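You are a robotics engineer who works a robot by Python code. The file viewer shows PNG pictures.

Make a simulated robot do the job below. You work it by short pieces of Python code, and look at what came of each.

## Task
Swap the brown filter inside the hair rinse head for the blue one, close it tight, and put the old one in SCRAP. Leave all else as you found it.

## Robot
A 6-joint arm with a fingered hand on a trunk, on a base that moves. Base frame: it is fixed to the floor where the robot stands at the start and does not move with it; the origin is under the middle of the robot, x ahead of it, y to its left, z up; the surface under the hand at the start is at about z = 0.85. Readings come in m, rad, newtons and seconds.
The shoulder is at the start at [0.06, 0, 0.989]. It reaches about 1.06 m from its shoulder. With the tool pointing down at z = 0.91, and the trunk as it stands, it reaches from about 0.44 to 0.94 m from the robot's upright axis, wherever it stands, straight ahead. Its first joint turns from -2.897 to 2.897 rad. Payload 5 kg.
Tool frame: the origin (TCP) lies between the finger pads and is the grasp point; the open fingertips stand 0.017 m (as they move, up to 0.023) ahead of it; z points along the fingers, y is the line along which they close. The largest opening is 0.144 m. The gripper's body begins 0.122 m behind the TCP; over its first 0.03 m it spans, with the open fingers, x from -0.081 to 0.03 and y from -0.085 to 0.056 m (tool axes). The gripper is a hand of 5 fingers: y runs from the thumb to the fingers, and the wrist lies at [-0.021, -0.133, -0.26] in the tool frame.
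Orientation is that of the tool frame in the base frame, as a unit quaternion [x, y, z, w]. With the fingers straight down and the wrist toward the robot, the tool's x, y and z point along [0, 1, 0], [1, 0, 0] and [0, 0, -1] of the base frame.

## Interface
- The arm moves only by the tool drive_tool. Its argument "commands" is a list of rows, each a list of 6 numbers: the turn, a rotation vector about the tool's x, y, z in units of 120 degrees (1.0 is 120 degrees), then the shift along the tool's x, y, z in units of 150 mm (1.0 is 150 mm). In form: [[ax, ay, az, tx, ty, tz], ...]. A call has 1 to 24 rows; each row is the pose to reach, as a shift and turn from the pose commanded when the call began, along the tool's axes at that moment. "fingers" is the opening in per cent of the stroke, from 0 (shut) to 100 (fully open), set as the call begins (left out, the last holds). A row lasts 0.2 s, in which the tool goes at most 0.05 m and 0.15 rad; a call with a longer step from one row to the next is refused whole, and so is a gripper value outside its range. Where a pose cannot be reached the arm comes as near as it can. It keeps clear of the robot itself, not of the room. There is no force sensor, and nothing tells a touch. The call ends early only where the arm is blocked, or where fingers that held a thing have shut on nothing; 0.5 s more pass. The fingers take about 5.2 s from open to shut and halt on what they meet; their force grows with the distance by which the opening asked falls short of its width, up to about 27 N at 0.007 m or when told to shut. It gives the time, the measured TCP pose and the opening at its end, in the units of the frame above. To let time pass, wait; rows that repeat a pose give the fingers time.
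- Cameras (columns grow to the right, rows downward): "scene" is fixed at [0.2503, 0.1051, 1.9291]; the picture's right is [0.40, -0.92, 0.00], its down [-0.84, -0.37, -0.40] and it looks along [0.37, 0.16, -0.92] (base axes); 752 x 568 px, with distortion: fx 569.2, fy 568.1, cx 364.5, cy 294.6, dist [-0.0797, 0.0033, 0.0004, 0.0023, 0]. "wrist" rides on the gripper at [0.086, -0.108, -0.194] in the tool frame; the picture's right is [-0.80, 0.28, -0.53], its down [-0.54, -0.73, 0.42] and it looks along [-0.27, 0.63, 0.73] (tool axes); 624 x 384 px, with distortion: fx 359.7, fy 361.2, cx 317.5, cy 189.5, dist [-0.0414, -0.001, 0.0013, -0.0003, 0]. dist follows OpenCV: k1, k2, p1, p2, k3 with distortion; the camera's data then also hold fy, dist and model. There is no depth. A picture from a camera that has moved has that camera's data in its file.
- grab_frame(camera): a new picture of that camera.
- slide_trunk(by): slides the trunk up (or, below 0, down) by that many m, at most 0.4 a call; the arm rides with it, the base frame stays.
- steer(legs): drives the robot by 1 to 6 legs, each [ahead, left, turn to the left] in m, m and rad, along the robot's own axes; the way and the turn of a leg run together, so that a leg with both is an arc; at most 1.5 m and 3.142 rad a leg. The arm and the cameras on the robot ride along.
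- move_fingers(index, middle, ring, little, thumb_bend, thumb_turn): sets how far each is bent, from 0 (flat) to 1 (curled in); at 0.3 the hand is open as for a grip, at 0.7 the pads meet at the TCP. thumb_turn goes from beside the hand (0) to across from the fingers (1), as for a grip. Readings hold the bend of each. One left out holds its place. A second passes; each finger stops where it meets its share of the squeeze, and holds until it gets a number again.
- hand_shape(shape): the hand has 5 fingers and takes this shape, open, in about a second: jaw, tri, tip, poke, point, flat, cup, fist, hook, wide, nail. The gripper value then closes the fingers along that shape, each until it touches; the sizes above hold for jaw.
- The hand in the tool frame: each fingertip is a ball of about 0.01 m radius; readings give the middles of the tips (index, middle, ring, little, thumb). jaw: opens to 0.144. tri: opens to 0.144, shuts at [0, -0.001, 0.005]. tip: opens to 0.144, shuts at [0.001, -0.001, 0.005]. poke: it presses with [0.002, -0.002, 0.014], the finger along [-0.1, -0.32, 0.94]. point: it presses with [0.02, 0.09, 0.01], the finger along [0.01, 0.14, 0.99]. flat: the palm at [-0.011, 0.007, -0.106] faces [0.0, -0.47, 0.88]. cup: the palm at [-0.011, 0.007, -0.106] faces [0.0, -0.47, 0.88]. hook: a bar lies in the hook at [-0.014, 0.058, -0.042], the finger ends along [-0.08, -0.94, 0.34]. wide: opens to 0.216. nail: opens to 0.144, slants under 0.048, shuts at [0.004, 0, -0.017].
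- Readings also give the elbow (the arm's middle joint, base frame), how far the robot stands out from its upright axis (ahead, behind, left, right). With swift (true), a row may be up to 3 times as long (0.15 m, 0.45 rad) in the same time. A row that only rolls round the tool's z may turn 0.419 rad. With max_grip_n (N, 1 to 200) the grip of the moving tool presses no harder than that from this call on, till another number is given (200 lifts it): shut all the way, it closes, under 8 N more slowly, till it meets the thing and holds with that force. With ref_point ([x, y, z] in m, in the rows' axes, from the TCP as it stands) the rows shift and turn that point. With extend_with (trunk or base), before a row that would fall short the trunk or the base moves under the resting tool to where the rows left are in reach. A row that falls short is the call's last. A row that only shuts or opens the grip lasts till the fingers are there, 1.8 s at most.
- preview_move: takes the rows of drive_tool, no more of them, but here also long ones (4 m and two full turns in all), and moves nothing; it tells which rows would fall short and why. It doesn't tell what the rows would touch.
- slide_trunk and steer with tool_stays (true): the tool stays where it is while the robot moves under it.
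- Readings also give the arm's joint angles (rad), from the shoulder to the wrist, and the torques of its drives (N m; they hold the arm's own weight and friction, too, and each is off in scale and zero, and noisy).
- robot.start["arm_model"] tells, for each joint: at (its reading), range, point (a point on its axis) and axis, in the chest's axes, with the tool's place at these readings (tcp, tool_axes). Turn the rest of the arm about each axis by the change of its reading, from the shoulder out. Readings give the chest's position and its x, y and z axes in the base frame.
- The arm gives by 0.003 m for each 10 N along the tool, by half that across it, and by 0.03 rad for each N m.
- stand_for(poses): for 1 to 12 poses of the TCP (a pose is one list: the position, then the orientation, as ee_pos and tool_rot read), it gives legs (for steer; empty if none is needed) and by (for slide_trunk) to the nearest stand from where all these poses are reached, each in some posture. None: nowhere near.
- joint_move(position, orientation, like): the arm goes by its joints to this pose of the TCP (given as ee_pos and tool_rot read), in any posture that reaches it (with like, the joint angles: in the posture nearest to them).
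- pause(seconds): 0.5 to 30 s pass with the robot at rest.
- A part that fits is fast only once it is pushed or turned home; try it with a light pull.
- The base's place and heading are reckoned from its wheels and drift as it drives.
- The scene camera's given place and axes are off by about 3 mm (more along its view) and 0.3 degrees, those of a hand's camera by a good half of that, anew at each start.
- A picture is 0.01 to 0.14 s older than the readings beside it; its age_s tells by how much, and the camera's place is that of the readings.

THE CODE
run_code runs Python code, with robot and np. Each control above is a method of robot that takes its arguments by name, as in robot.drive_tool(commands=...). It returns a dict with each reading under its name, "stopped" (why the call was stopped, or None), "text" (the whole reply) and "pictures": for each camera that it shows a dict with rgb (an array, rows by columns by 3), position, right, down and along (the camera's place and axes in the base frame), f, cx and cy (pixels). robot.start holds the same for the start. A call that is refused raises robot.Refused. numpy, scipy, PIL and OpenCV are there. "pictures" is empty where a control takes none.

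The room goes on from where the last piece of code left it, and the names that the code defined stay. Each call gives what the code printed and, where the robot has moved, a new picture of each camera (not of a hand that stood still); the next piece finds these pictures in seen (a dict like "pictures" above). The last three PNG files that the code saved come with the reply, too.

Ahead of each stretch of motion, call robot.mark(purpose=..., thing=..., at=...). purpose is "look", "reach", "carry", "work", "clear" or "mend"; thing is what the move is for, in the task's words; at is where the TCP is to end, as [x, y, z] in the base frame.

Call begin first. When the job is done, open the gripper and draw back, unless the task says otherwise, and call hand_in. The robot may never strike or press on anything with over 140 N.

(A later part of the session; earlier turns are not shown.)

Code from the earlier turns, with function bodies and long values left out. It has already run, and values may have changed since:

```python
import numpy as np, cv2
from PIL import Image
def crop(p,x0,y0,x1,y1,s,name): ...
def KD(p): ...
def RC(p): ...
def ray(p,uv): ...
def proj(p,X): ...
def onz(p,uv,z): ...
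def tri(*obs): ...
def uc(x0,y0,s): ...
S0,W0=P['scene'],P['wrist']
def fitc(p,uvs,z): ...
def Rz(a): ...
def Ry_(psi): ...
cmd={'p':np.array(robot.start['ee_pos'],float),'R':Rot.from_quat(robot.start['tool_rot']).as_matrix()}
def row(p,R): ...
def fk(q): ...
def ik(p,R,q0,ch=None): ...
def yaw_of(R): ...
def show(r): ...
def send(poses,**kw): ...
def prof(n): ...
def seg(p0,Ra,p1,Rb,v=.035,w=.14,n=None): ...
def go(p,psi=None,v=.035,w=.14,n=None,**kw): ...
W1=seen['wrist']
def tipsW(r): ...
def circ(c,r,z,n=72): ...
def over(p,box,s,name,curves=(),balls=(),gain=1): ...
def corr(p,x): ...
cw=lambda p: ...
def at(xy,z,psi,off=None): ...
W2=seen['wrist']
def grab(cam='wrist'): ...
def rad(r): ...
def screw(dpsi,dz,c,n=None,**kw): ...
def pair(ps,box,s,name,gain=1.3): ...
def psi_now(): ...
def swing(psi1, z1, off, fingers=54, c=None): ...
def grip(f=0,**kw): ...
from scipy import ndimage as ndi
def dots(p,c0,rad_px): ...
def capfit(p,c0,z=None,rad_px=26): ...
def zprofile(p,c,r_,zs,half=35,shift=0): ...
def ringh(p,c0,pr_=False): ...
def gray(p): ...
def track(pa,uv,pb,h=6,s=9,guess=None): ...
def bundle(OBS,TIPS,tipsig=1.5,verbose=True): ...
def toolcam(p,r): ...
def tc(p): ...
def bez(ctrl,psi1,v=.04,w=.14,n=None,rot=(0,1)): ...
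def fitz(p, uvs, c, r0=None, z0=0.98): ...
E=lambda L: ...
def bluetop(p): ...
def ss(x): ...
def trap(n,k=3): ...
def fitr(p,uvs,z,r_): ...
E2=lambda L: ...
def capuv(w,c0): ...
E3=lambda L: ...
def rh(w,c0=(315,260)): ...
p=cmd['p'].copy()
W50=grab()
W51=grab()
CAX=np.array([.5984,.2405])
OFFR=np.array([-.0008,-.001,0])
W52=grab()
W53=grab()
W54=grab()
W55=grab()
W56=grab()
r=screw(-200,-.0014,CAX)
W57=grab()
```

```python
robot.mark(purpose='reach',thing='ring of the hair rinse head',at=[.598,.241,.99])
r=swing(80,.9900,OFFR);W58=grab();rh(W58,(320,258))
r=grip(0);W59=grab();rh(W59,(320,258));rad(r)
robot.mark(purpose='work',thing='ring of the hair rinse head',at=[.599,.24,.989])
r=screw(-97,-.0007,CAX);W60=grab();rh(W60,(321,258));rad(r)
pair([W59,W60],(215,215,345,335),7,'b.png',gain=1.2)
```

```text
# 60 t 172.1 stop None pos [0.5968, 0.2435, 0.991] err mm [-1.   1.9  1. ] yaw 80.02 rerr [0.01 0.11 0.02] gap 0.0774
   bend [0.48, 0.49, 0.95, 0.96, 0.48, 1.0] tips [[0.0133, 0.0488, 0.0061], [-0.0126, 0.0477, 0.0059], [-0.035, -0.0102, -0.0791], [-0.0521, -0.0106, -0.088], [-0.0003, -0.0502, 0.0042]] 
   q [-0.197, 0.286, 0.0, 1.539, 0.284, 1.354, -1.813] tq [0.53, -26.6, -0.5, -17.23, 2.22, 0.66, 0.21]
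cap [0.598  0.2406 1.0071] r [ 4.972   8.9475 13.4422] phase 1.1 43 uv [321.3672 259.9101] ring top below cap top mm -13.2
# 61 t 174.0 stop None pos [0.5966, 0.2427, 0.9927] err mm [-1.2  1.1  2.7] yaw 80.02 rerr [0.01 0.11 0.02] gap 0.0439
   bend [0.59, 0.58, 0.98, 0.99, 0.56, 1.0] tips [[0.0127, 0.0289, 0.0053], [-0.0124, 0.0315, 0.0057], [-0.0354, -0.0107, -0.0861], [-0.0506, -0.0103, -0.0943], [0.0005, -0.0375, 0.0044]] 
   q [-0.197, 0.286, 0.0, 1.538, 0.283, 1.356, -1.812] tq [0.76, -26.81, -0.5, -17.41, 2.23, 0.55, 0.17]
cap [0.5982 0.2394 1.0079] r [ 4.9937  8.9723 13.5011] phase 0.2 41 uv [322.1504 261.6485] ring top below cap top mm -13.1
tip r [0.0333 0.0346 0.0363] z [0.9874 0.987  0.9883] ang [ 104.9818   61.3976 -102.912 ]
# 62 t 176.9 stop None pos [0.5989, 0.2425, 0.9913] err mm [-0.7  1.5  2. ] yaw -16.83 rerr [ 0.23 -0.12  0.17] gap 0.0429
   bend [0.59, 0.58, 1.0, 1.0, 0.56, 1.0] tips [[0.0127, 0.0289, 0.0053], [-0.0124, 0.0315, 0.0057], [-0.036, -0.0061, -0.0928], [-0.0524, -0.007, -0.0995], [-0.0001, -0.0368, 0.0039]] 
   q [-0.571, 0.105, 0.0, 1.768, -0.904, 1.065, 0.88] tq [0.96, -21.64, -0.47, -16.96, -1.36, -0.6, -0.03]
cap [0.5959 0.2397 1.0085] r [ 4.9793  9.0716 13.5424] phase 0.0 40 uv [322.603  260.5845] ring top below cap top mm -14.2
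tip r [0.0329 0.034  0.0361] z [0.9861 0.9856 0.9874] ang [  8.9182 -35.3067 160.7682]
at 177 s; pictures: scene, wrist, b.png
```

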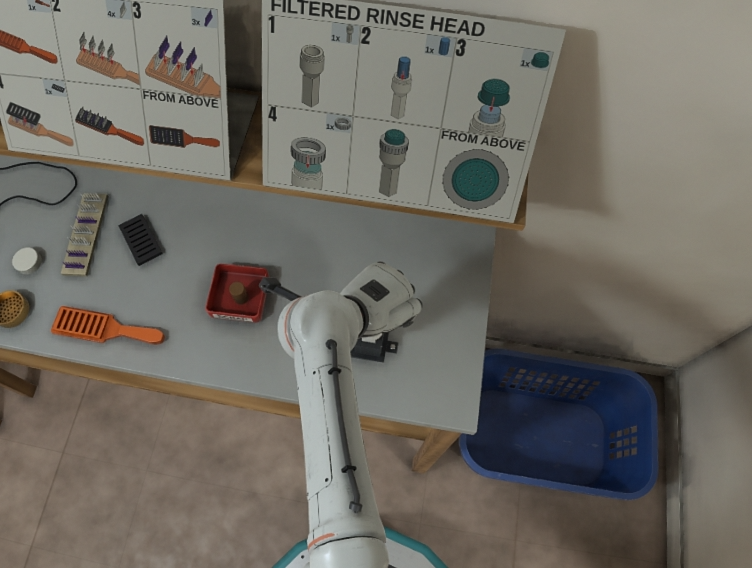

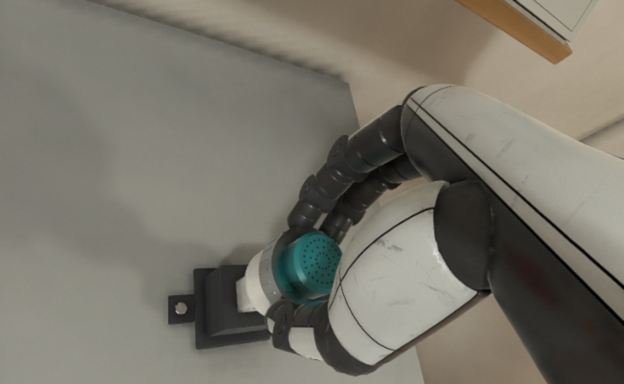

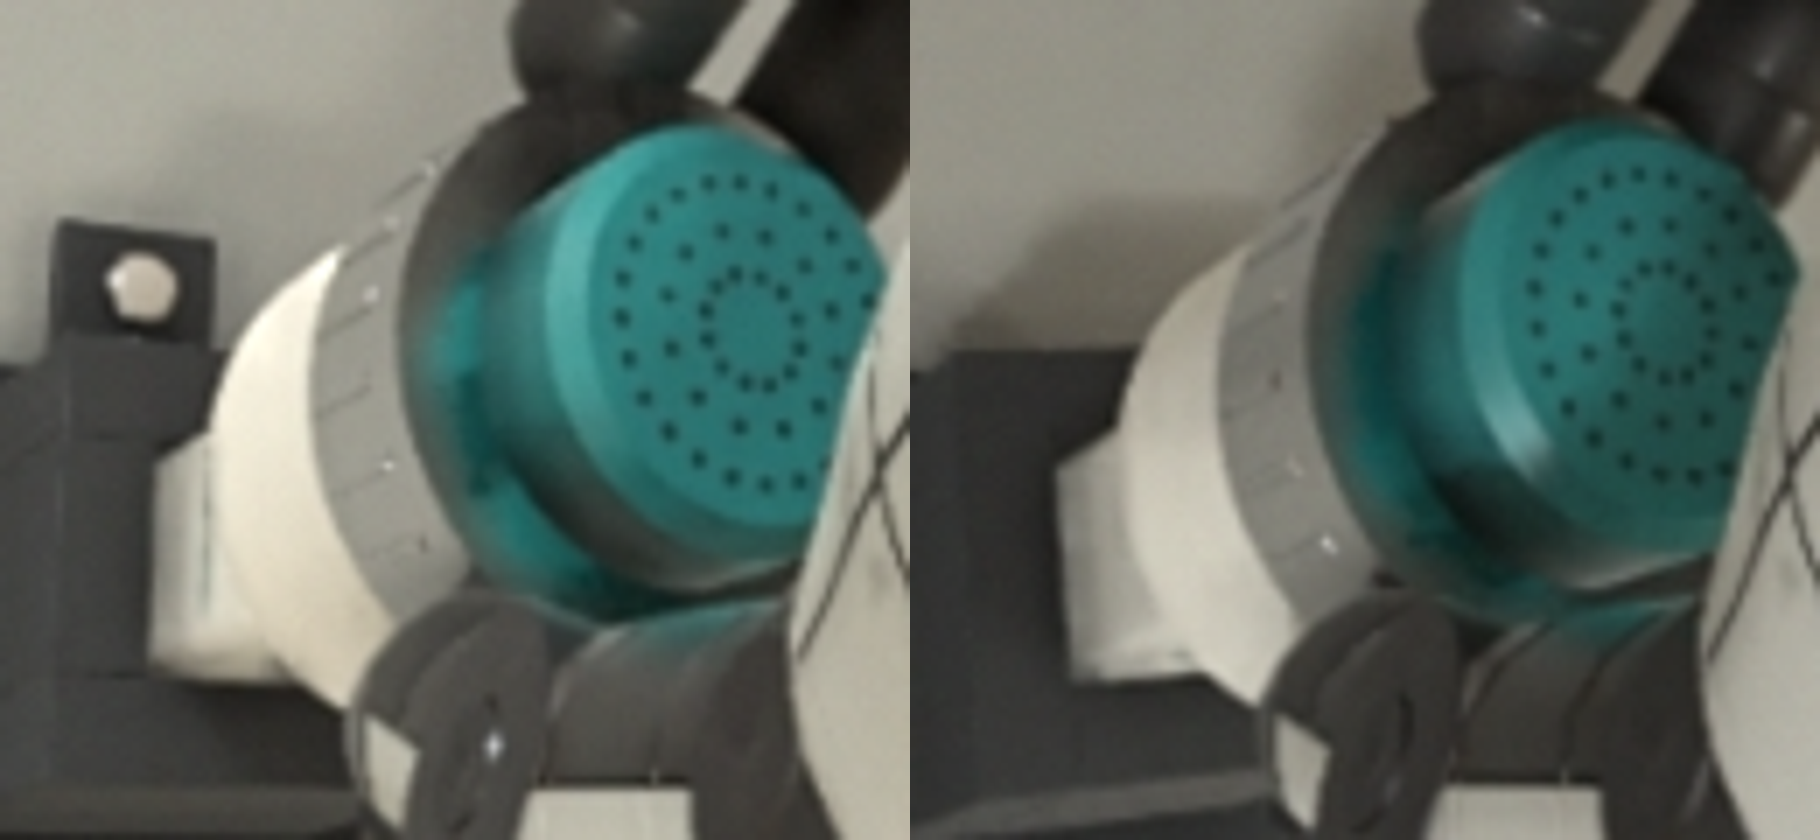

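```python
r=screw(-22,-.0001,CAX,n=4);W61=grab();rh(W61,(322,260));rad(r)
pair([W60,W61],(215,215,345,335),7,'b.png',gain=1.3)
```

```text
# 63 t 178.2 stop None pos [0.5994, 0.2422, 0.9912] err mm [-0.3  1.7  2. ] yaw -38.56 rerr [ 0.05 -0.1   0.44] gap 0.0428
   bend [0.59, 0.58, 1.0, 1.0, 0.59, 1.0] tips [[0.0127, 0.0289, 0.0053], [-0.0118, 0.0311, 0.0057], [-0.036, -0.0061, -0.0928], [-0.0524, -0.007, -0.0995], [-0.0029, -0.0365, 0.0033]] 
   q [-0.63, 0.216, 0.0, 1.63, -1.079, 1.407, 1.129] tq [0.1, -24.13, -0.25, -15.85, -1.4, 0.51, 0.14]
cap [0.5941 0.2394 1.0078] r [ 4.9403  8.9561 13.4936] phase -0.0 42 uv [324.3582 260.7941] ring top below cap top mm -14.2
tip r [0.033  0.0333 0.0358] z [0.9859 0.9855 0.9879] ang [-12.3907 -55.9268 143.1232]
at 178 s; pictures: scene, wrist, b.png
```

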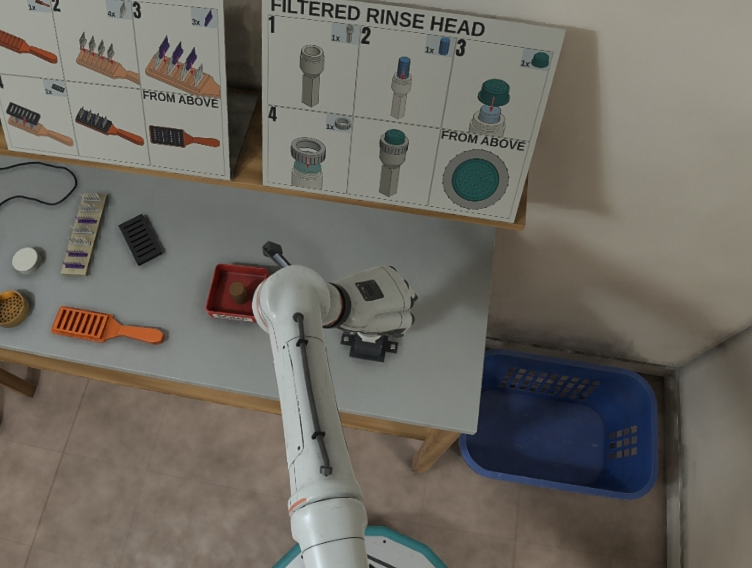

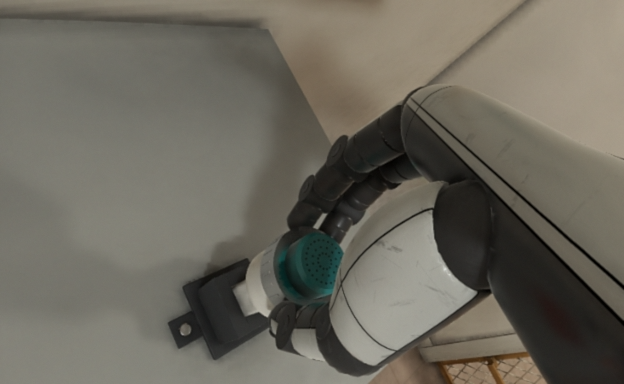

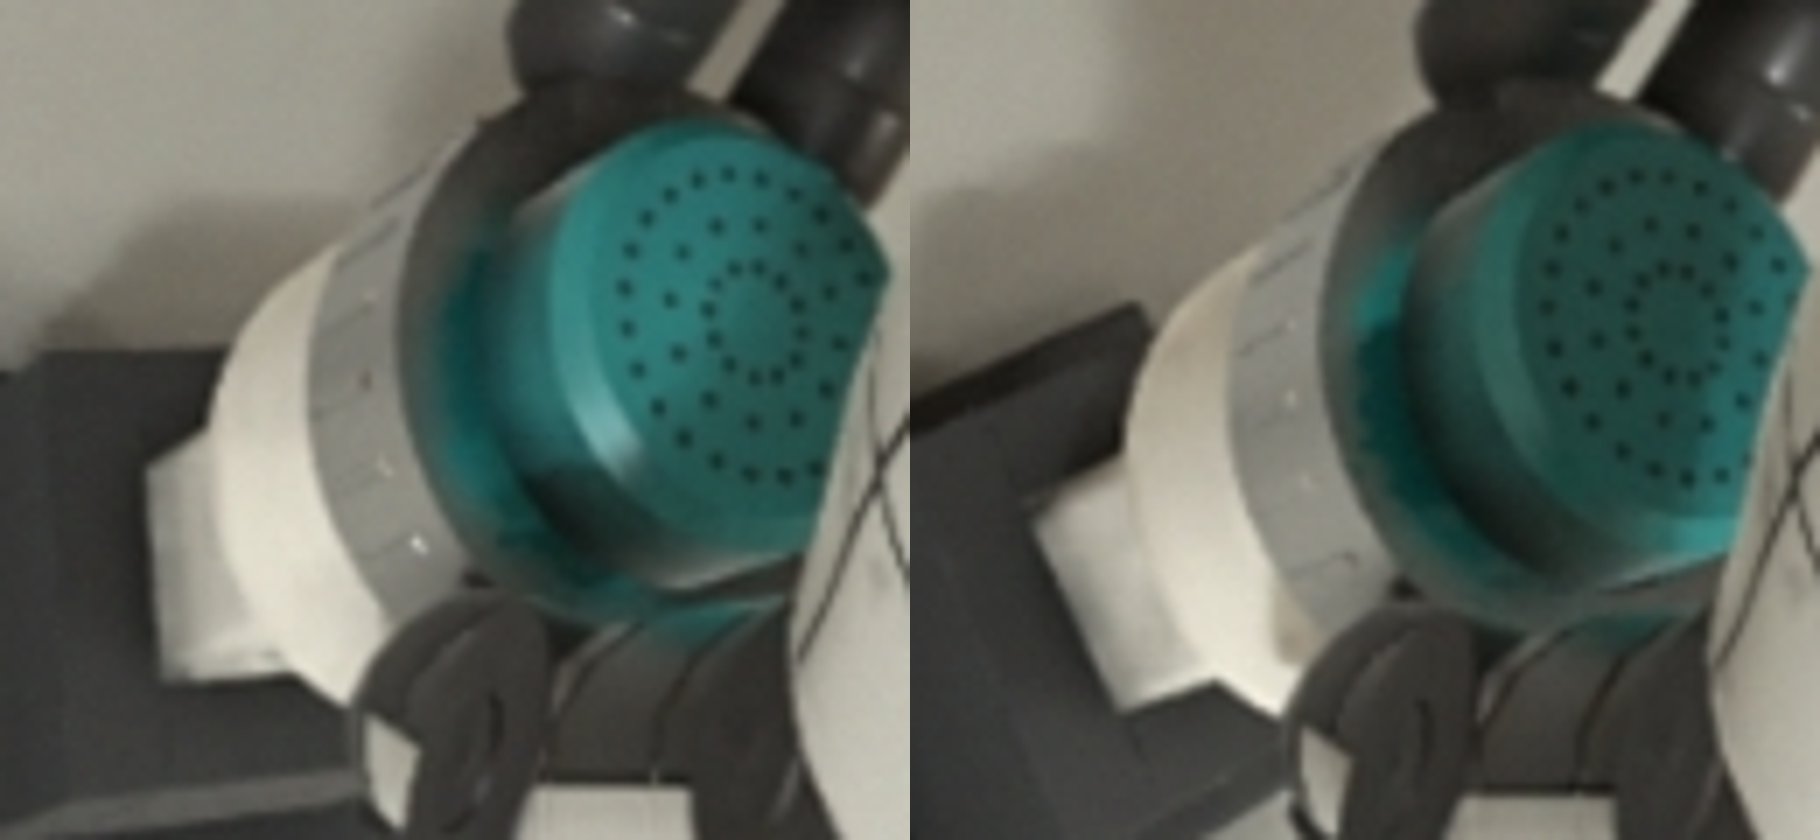

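```python
r=screw(-22,0,CAX,n=5);W62=grab();rh(W62,(324,260));rad(r)
pair([W61,W62],(215,215,345,335),7,'b.png',gain=1.3)
def ribphase(w,c0):
    C,zt=rh(w,c0);q=cw(w);a0=np.arctan2(q['position'][1]-C[1],q['position'][0]-C[0])
    t=a0+np.radians(np.arange(-60,10,.5));g=w['rgb'].astype(float).mean(2);pr=0
    for dz in np.arange(.006,.0135,.001):
        uv=proj(q,np.c_[C[0]+.0287*np.cos(t),C[1]+.0287*np.sin(t),np.full(len(t),C[2]+zt-dz)]);pr=pr+ndi.map_coordinates(g,[uv[:,1],uv[:,0]],order=3)
    pr=ndi.gaussian_filter1d(pr,15)-pr;z=(pr*np.exp(24j*t)).sum();print('   rib phase',round(np.degrees(np.angle(z))/24%15,1),round(abs(z)/np.abs(pr).sum(),2))
for w,c0 in [(W1,(281,278)),(W2,(318,254)),(W57,(322,259)),(W59,(322,261)),(W60,(322,260)),(W61,(324,260)),(W62,(324,260))]: ribphase(w,c0)
```

```text
# 64 t 179.7 stop None pos [0.6008, 0.2406, 0.991] err mm [1.2 0.6 1.8] yaw -59.73 rerr [ 0.2  -0.3   1.27] gap 0.0425
   bend [0.6, 0.58, 1.0, 1.0, 0.59, 1.0] tips [[0.0138, 0.0281, 0.0059], [-0.0136, 0.0328, 0.0048], [-0.036, -0.0061, -0.0928], [-0.0524, -0.007, -0.0995], [-0.0033, -0.0373, 0.004]] 
   q [-0.648, 0.353, 0.0, 1.449, -1.183, 1.749, 1.271] tq [0.82, -27.47, -0.5, -14.98, -1.31, 1.82, 0.24]
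cap [0.5951 0.2398 1.0061] r [ 4.9623  8.904  13.3644] phase -1.4 43 uv [323.2837 259.9988] ring top below cap top mm -14.4
tip r [0.0343 0.0366 0.0352] z [0.9852 0.9861 0.987 ] ang [-31.4864 -77.5251 121.7324]
cap [0.598  0.2415 1.0065] r [ 4.9959  8.9525 13.4226] phase 13.5 48 uv [281.2027 278.3981] ring top below cap top mm -13.8
   rib phase 1.0 0.22
cap [0.5975 0.2412 1.0075] r [ 4.9938  8.9896 13.4725] phase 13.8 47 uv [317.7635 254.3411] ring top below cap top mm -14.1
   rib phase 1.8 0.43
cap [0.5949 0.2406 1.0064] r [ 4.9506  8.9053 13.389 ] phase -0.1 43 uv [322.0533 258.6361] ring top below cap top mm -13.6
   rib phase 5.2 0.31
cap [0.5982 0.2394 1.0079] r [ 4.9937  8.9723 13.5011] phase 0.2 41 uv [322.1504 261.6485] ring top below cap top mm -13.1
   rib phase 5.4 0.62
cap [0.5959 0.2397 1.0085] r [ 4.9793  9.0716 13.5424] phase 0.0 40 uv [322.603  260.5845] ring top below cap top mm -14.2
   rib phase 13.8 0.43
cap [0.5941 0.2394 1.0078] r [ 4.9403  8.9561 13.4936] phase -0.0 42 uv [324.3582 260.7941] ring top below cap top mm -14.2
   rib phase 10.5 0.44
cap [0.5951 0.2398 1.0061] r [ 4.9623  8.904  13.3644] phase -1.4 43 uv [323.2837 259.9988] ring top below cap top mm -14.4
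   rib phase 1.9 0.34
at 180 s; pictures: scene, wrist, b.png
```

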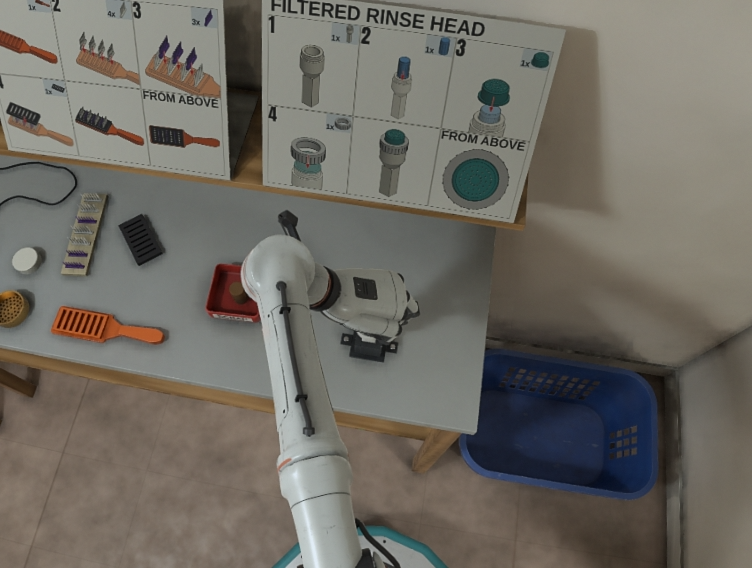

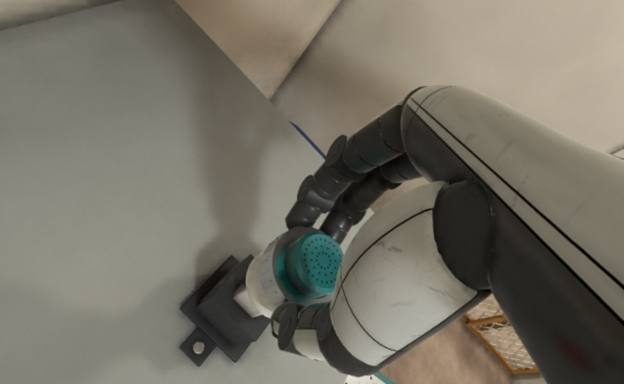

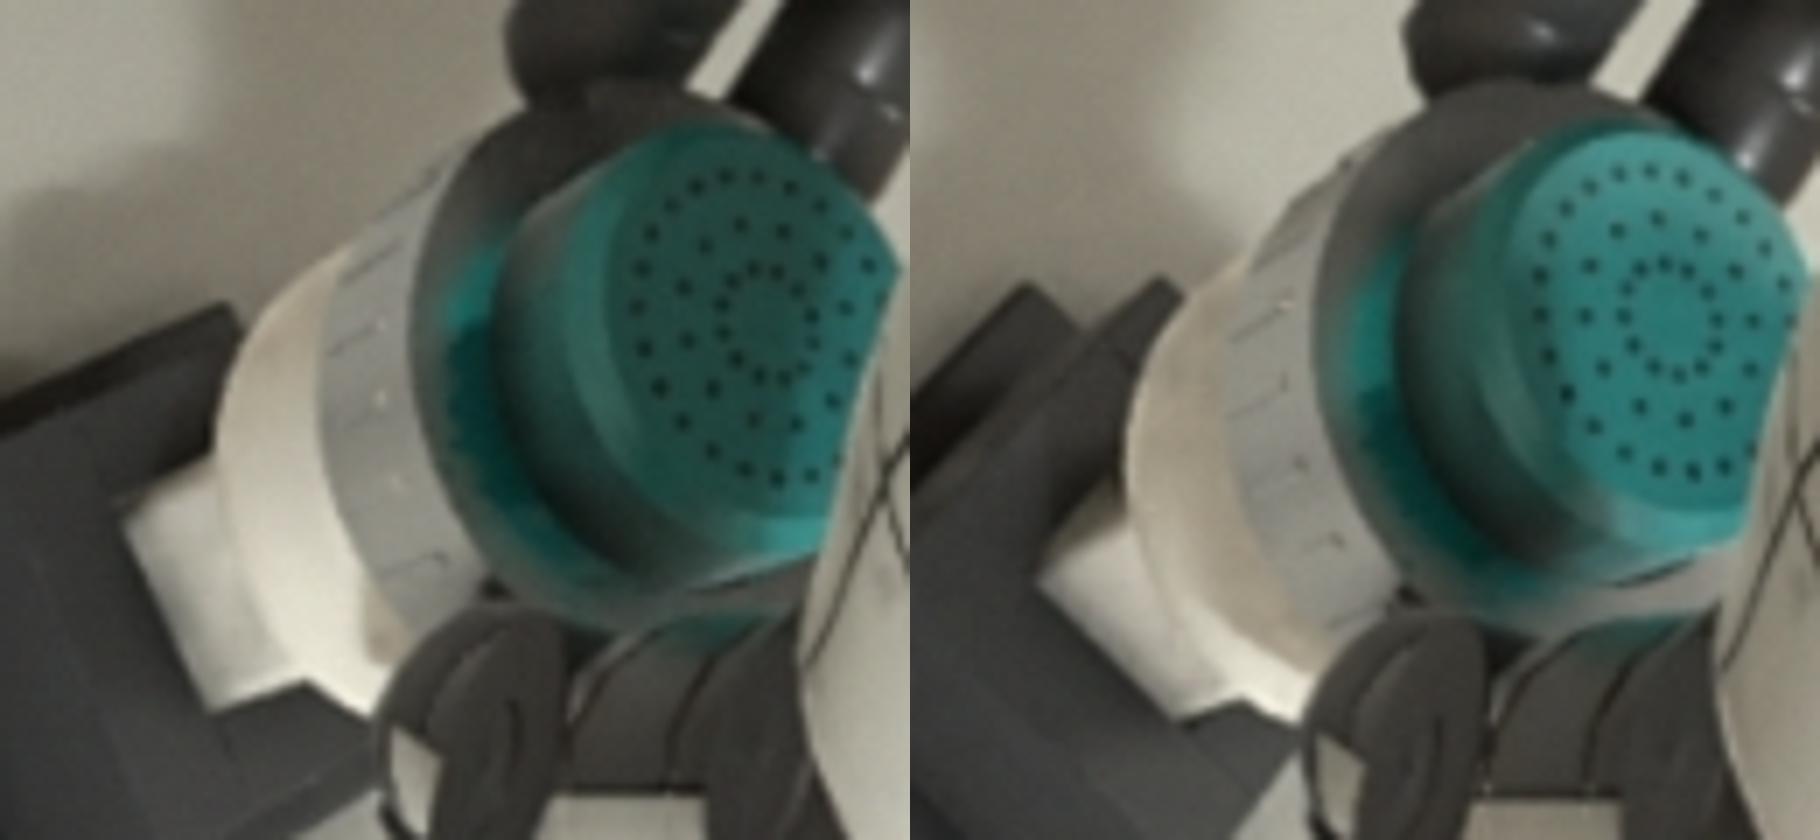

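```python
r=screw(-10,0,CAX,n=3);W63=grab();ribphase(W63,(323,260));rad(r)
pair([W62,W63],(215,215,345,335),7,'b.png',gain=1.3)
```

```text
# 65 t 180.8 stop None pos [0.6009, 0.2407, 0.991] err mm [1.4 0.9 1.8] yaw -68.91 rerr [-0.09 -0.13  2.09] gap 0.0425
   bend [0.6, 0.58, 1.0, 1.0, 0.6, 1.0] tips [[0.014, 0.0289, 0.005], [-0.0136, 0.0328, 0.0048], [-0.036, -0.0061, -0.0928], [-0.0524, -0.007, -0.0995], [-0.0043, -0.037, 0.0043]] 
   q [-0.649, 0.422, 0.0, 1.349, -1.236, 1.916, 1.297] tq [-0.03, -28.03, -0.24, -14.52, -0.88, 1.91, 0.67]
cap [0.5979 0.2406 1.0072] r [ 4.9833  8.9782 13.4496] phase -1.6 43 uv [323.0279 259.3661] ring top below cap top mm -14.3
   rib phase 3.4 0.35
tip r [0.0349 0.0361 0.0354] z [0.9861 0.9863 0.9866] ang [-40.0656 -86.3043 113.4993]
at 181 s; pictures: scene, wrist, b.png
```

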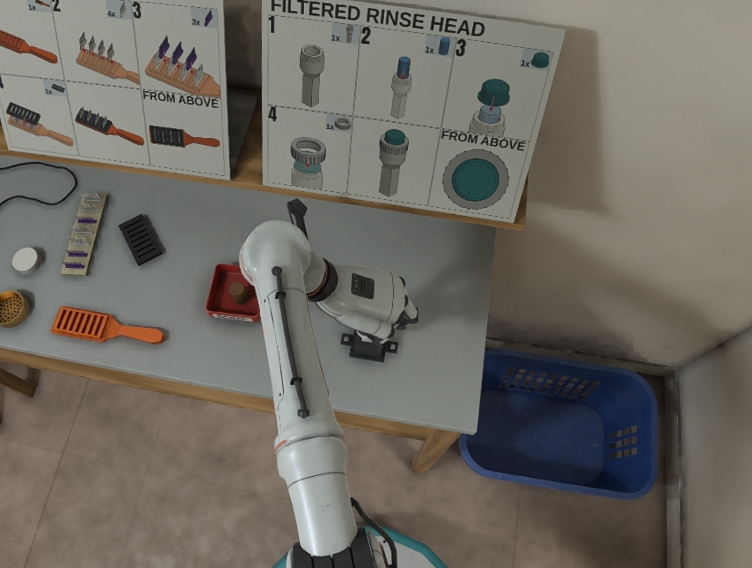

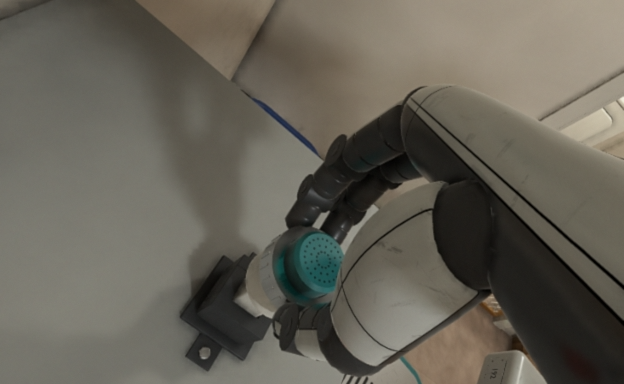

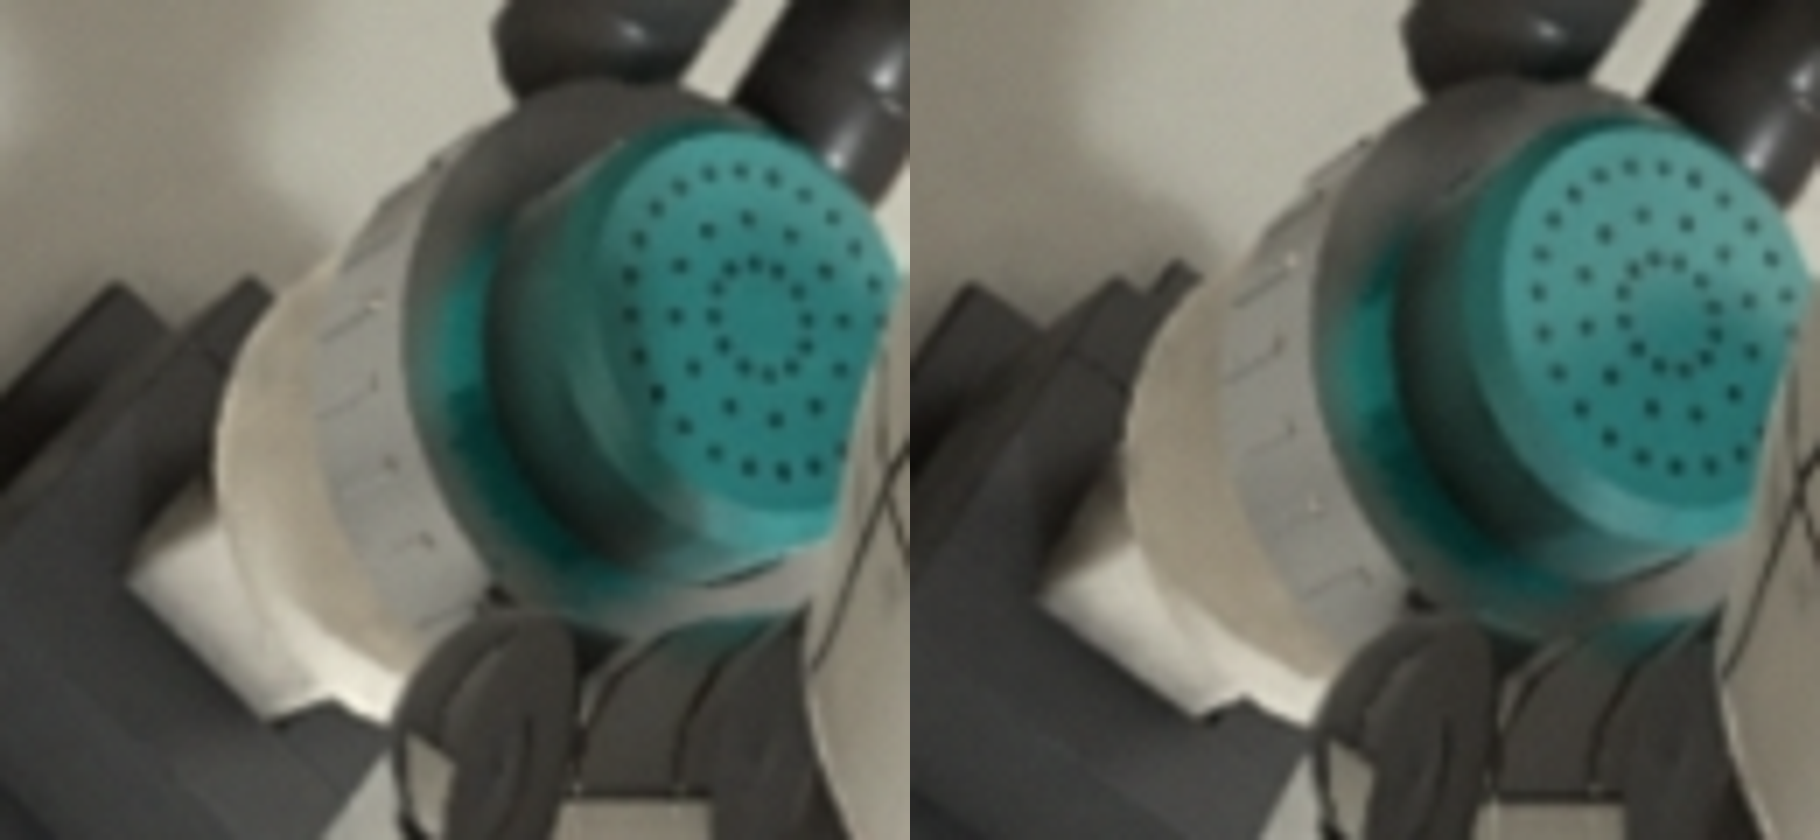

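```python
robot.mark(purpose='clear',thing='hair rinse head',at=[.56,.10,1.12])
r=grip(58);W64=grab();ribphase(W64,(322,259))
x0,y0=cmd['p'][:2]
path=bez([[x0,y0,1.08],[x0,y0,1.11],[.56,.10,1.12]],-10,rot=(0,1),n=12)
pv=robot.preview_move(commands=[row(*x) for x in path])['text'];print(pv)
if pv.startswith('every') and r['finger_gap']>.065:
    r=send(path,fingers=80)
    SE=grab('scene');WE=grab()
    pair([S0,SE],(190,240,430,410),4,'a.png',gain=1.2)
    crop(WE,40,100,260,300,5,'b.png')
    d=np.abs(SE['rgb'].astype(int)-S0['rgb'].astype(int)).sum(2);Image.fromarray(np.clip(d*2,0,255).astype(np.uint8)).save('c.png')
```

```text
# 66 t 182.5 stop None pos [0.5985, 0.2414, 0.9911] err mm [-1.   1.6  1.9] yaw -70.77 rerr [-0.13  0.09  0.23] gap 0.0833
   bend [0.47, 0.47, 0.95, 0.96, 0.47, 1.0] tips [[0.0106, 0.0518, 0.006], [-0.0127, 0.0517, 0.0058], [-0.0346, -0.0097, -0.0791], [-0.0525, -0.0107, -0.0881], [-0.0001, -0.0532, 0.0038]] 
   q [-0.648, 0.435, 0.0, 1.332, -1.244, 1.951, 1.299] tq [0.61, -28.41, -0.44, -15.95, -2.37, -0.59, 0.24]
cap [0.5974 0.242  1.0073] r [ 4.9827  8.9683 13.4503] phase -0.6 46 uv [319.7752 256.001 ] ring top below cap top mm -13.9
   rib phase 5.5 0.33
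every row is in reach
fingertips at the last pose, as now bent (base frame): [[0.613, 0.103, 1.115], [0.608, 0.08, 1.115], [0.543, 0.067, 1.2], [0.54, 0.051, 1.209], [0.507, 0.11, 1.117]]
# 67 t 186.1 stop None pos [0.5581, 0.101, 1.1215] err mm [-1.9  1.   1.5] yaw -9.98 rerr [-0.22  0.26  0.02] gap 0.1158
   bend [0.38, 0.38, 0.95, 0.96, 0.38, 0.99] tips [[0.012, 0.0664, 0.006], [-0.0117, 0.0672, 0.0061], [-0.0355, -0.01, -0.0781], [-0.0525, -0.0107, -0.0881], [-0.0003, -0.0684, 0.0034]] 
   q [-0.276, -0.201, 0.0, 1.772, -0.641, 1.175, 0.222] tq [0.28, -16.04, -0.41, -19.53, -1.22, -2.01, 0.18]
at 186 s; pictures: scene, wrist, a.png, b.png, c.png
```

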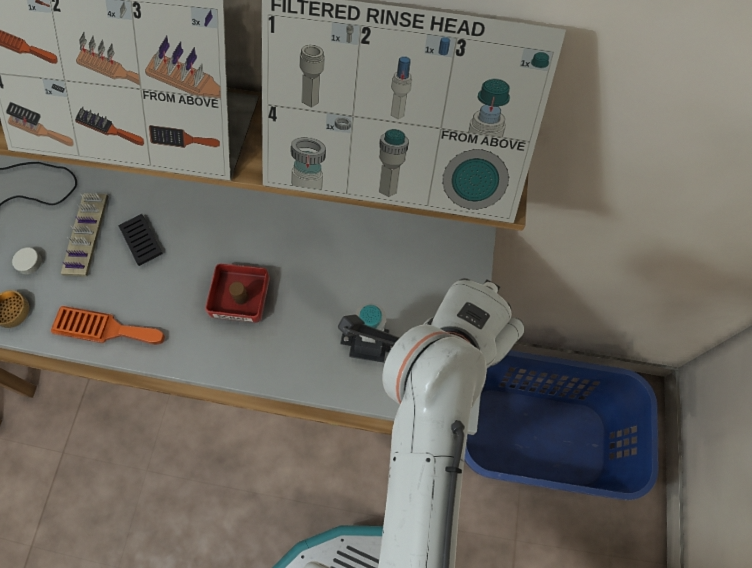

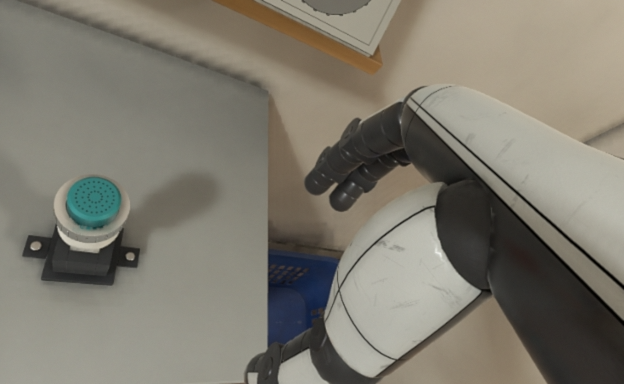

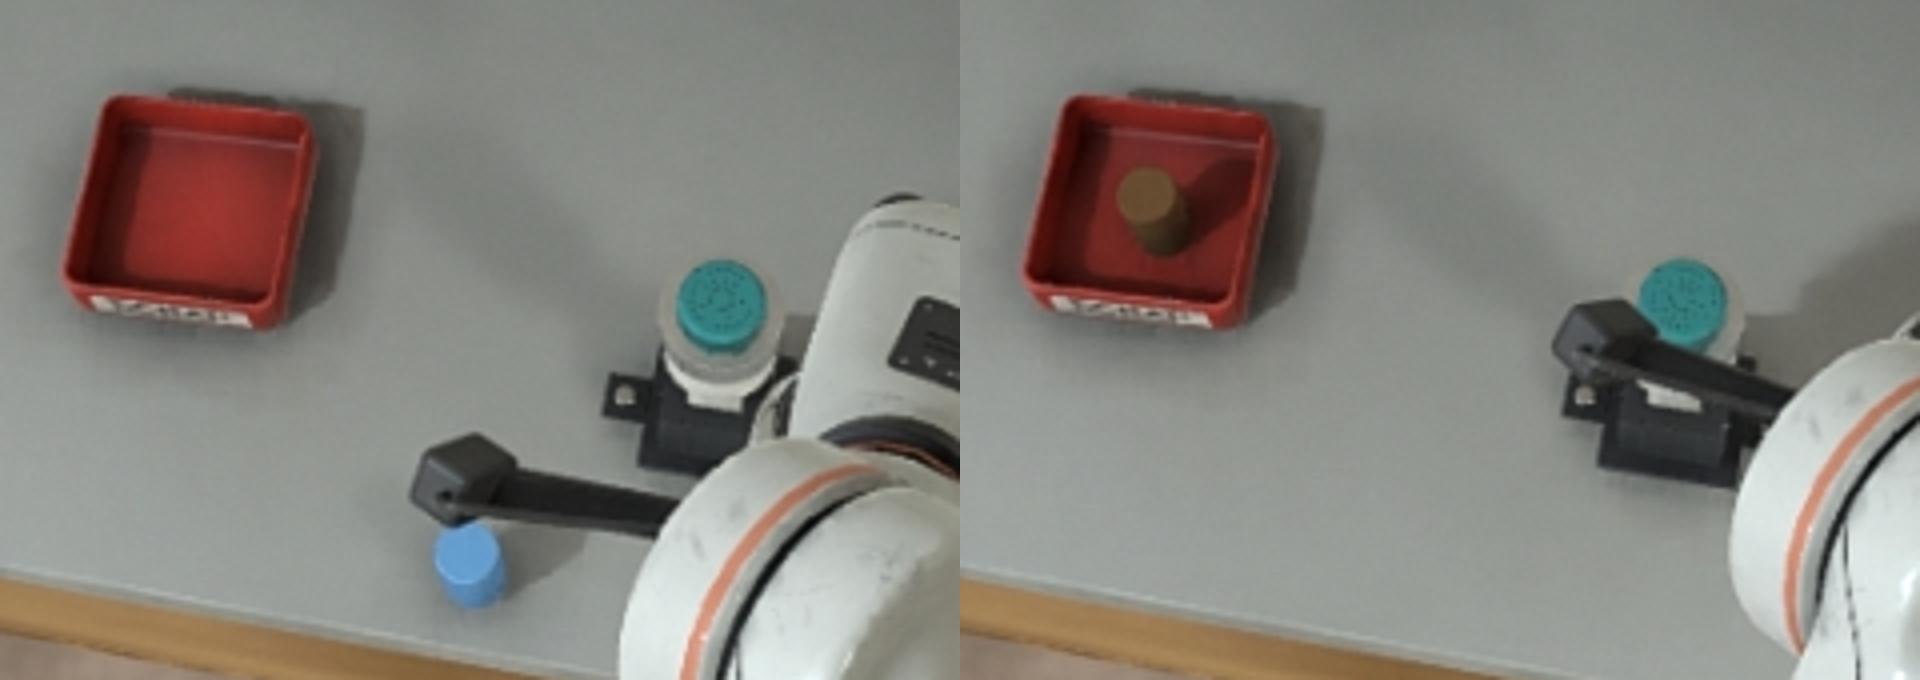

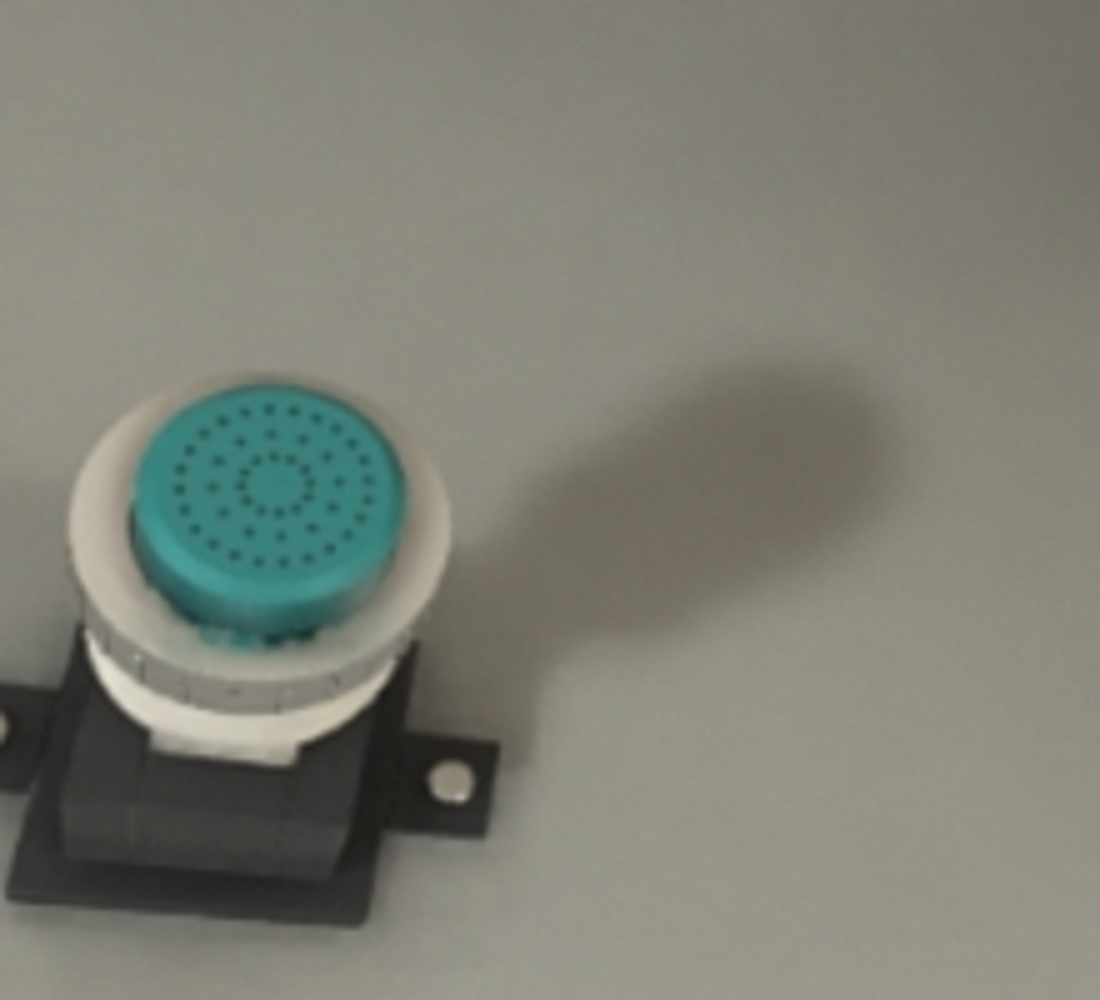

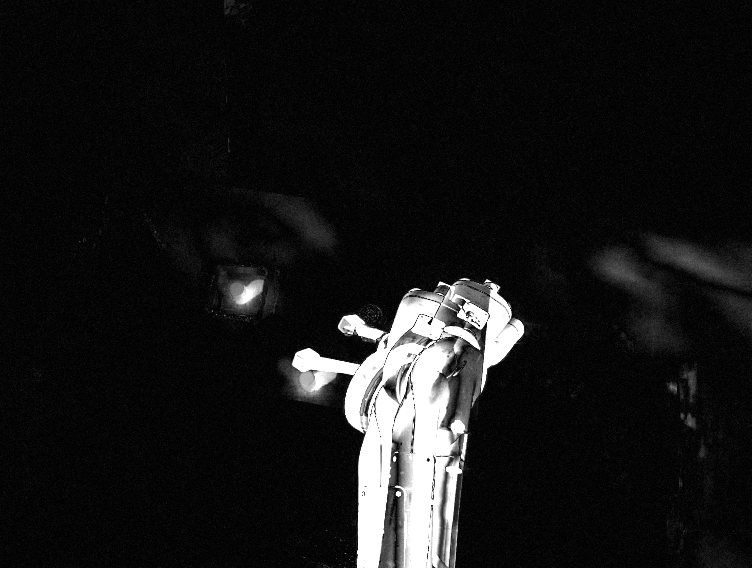

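Request:
hand_in()

```text
Handed in.
```

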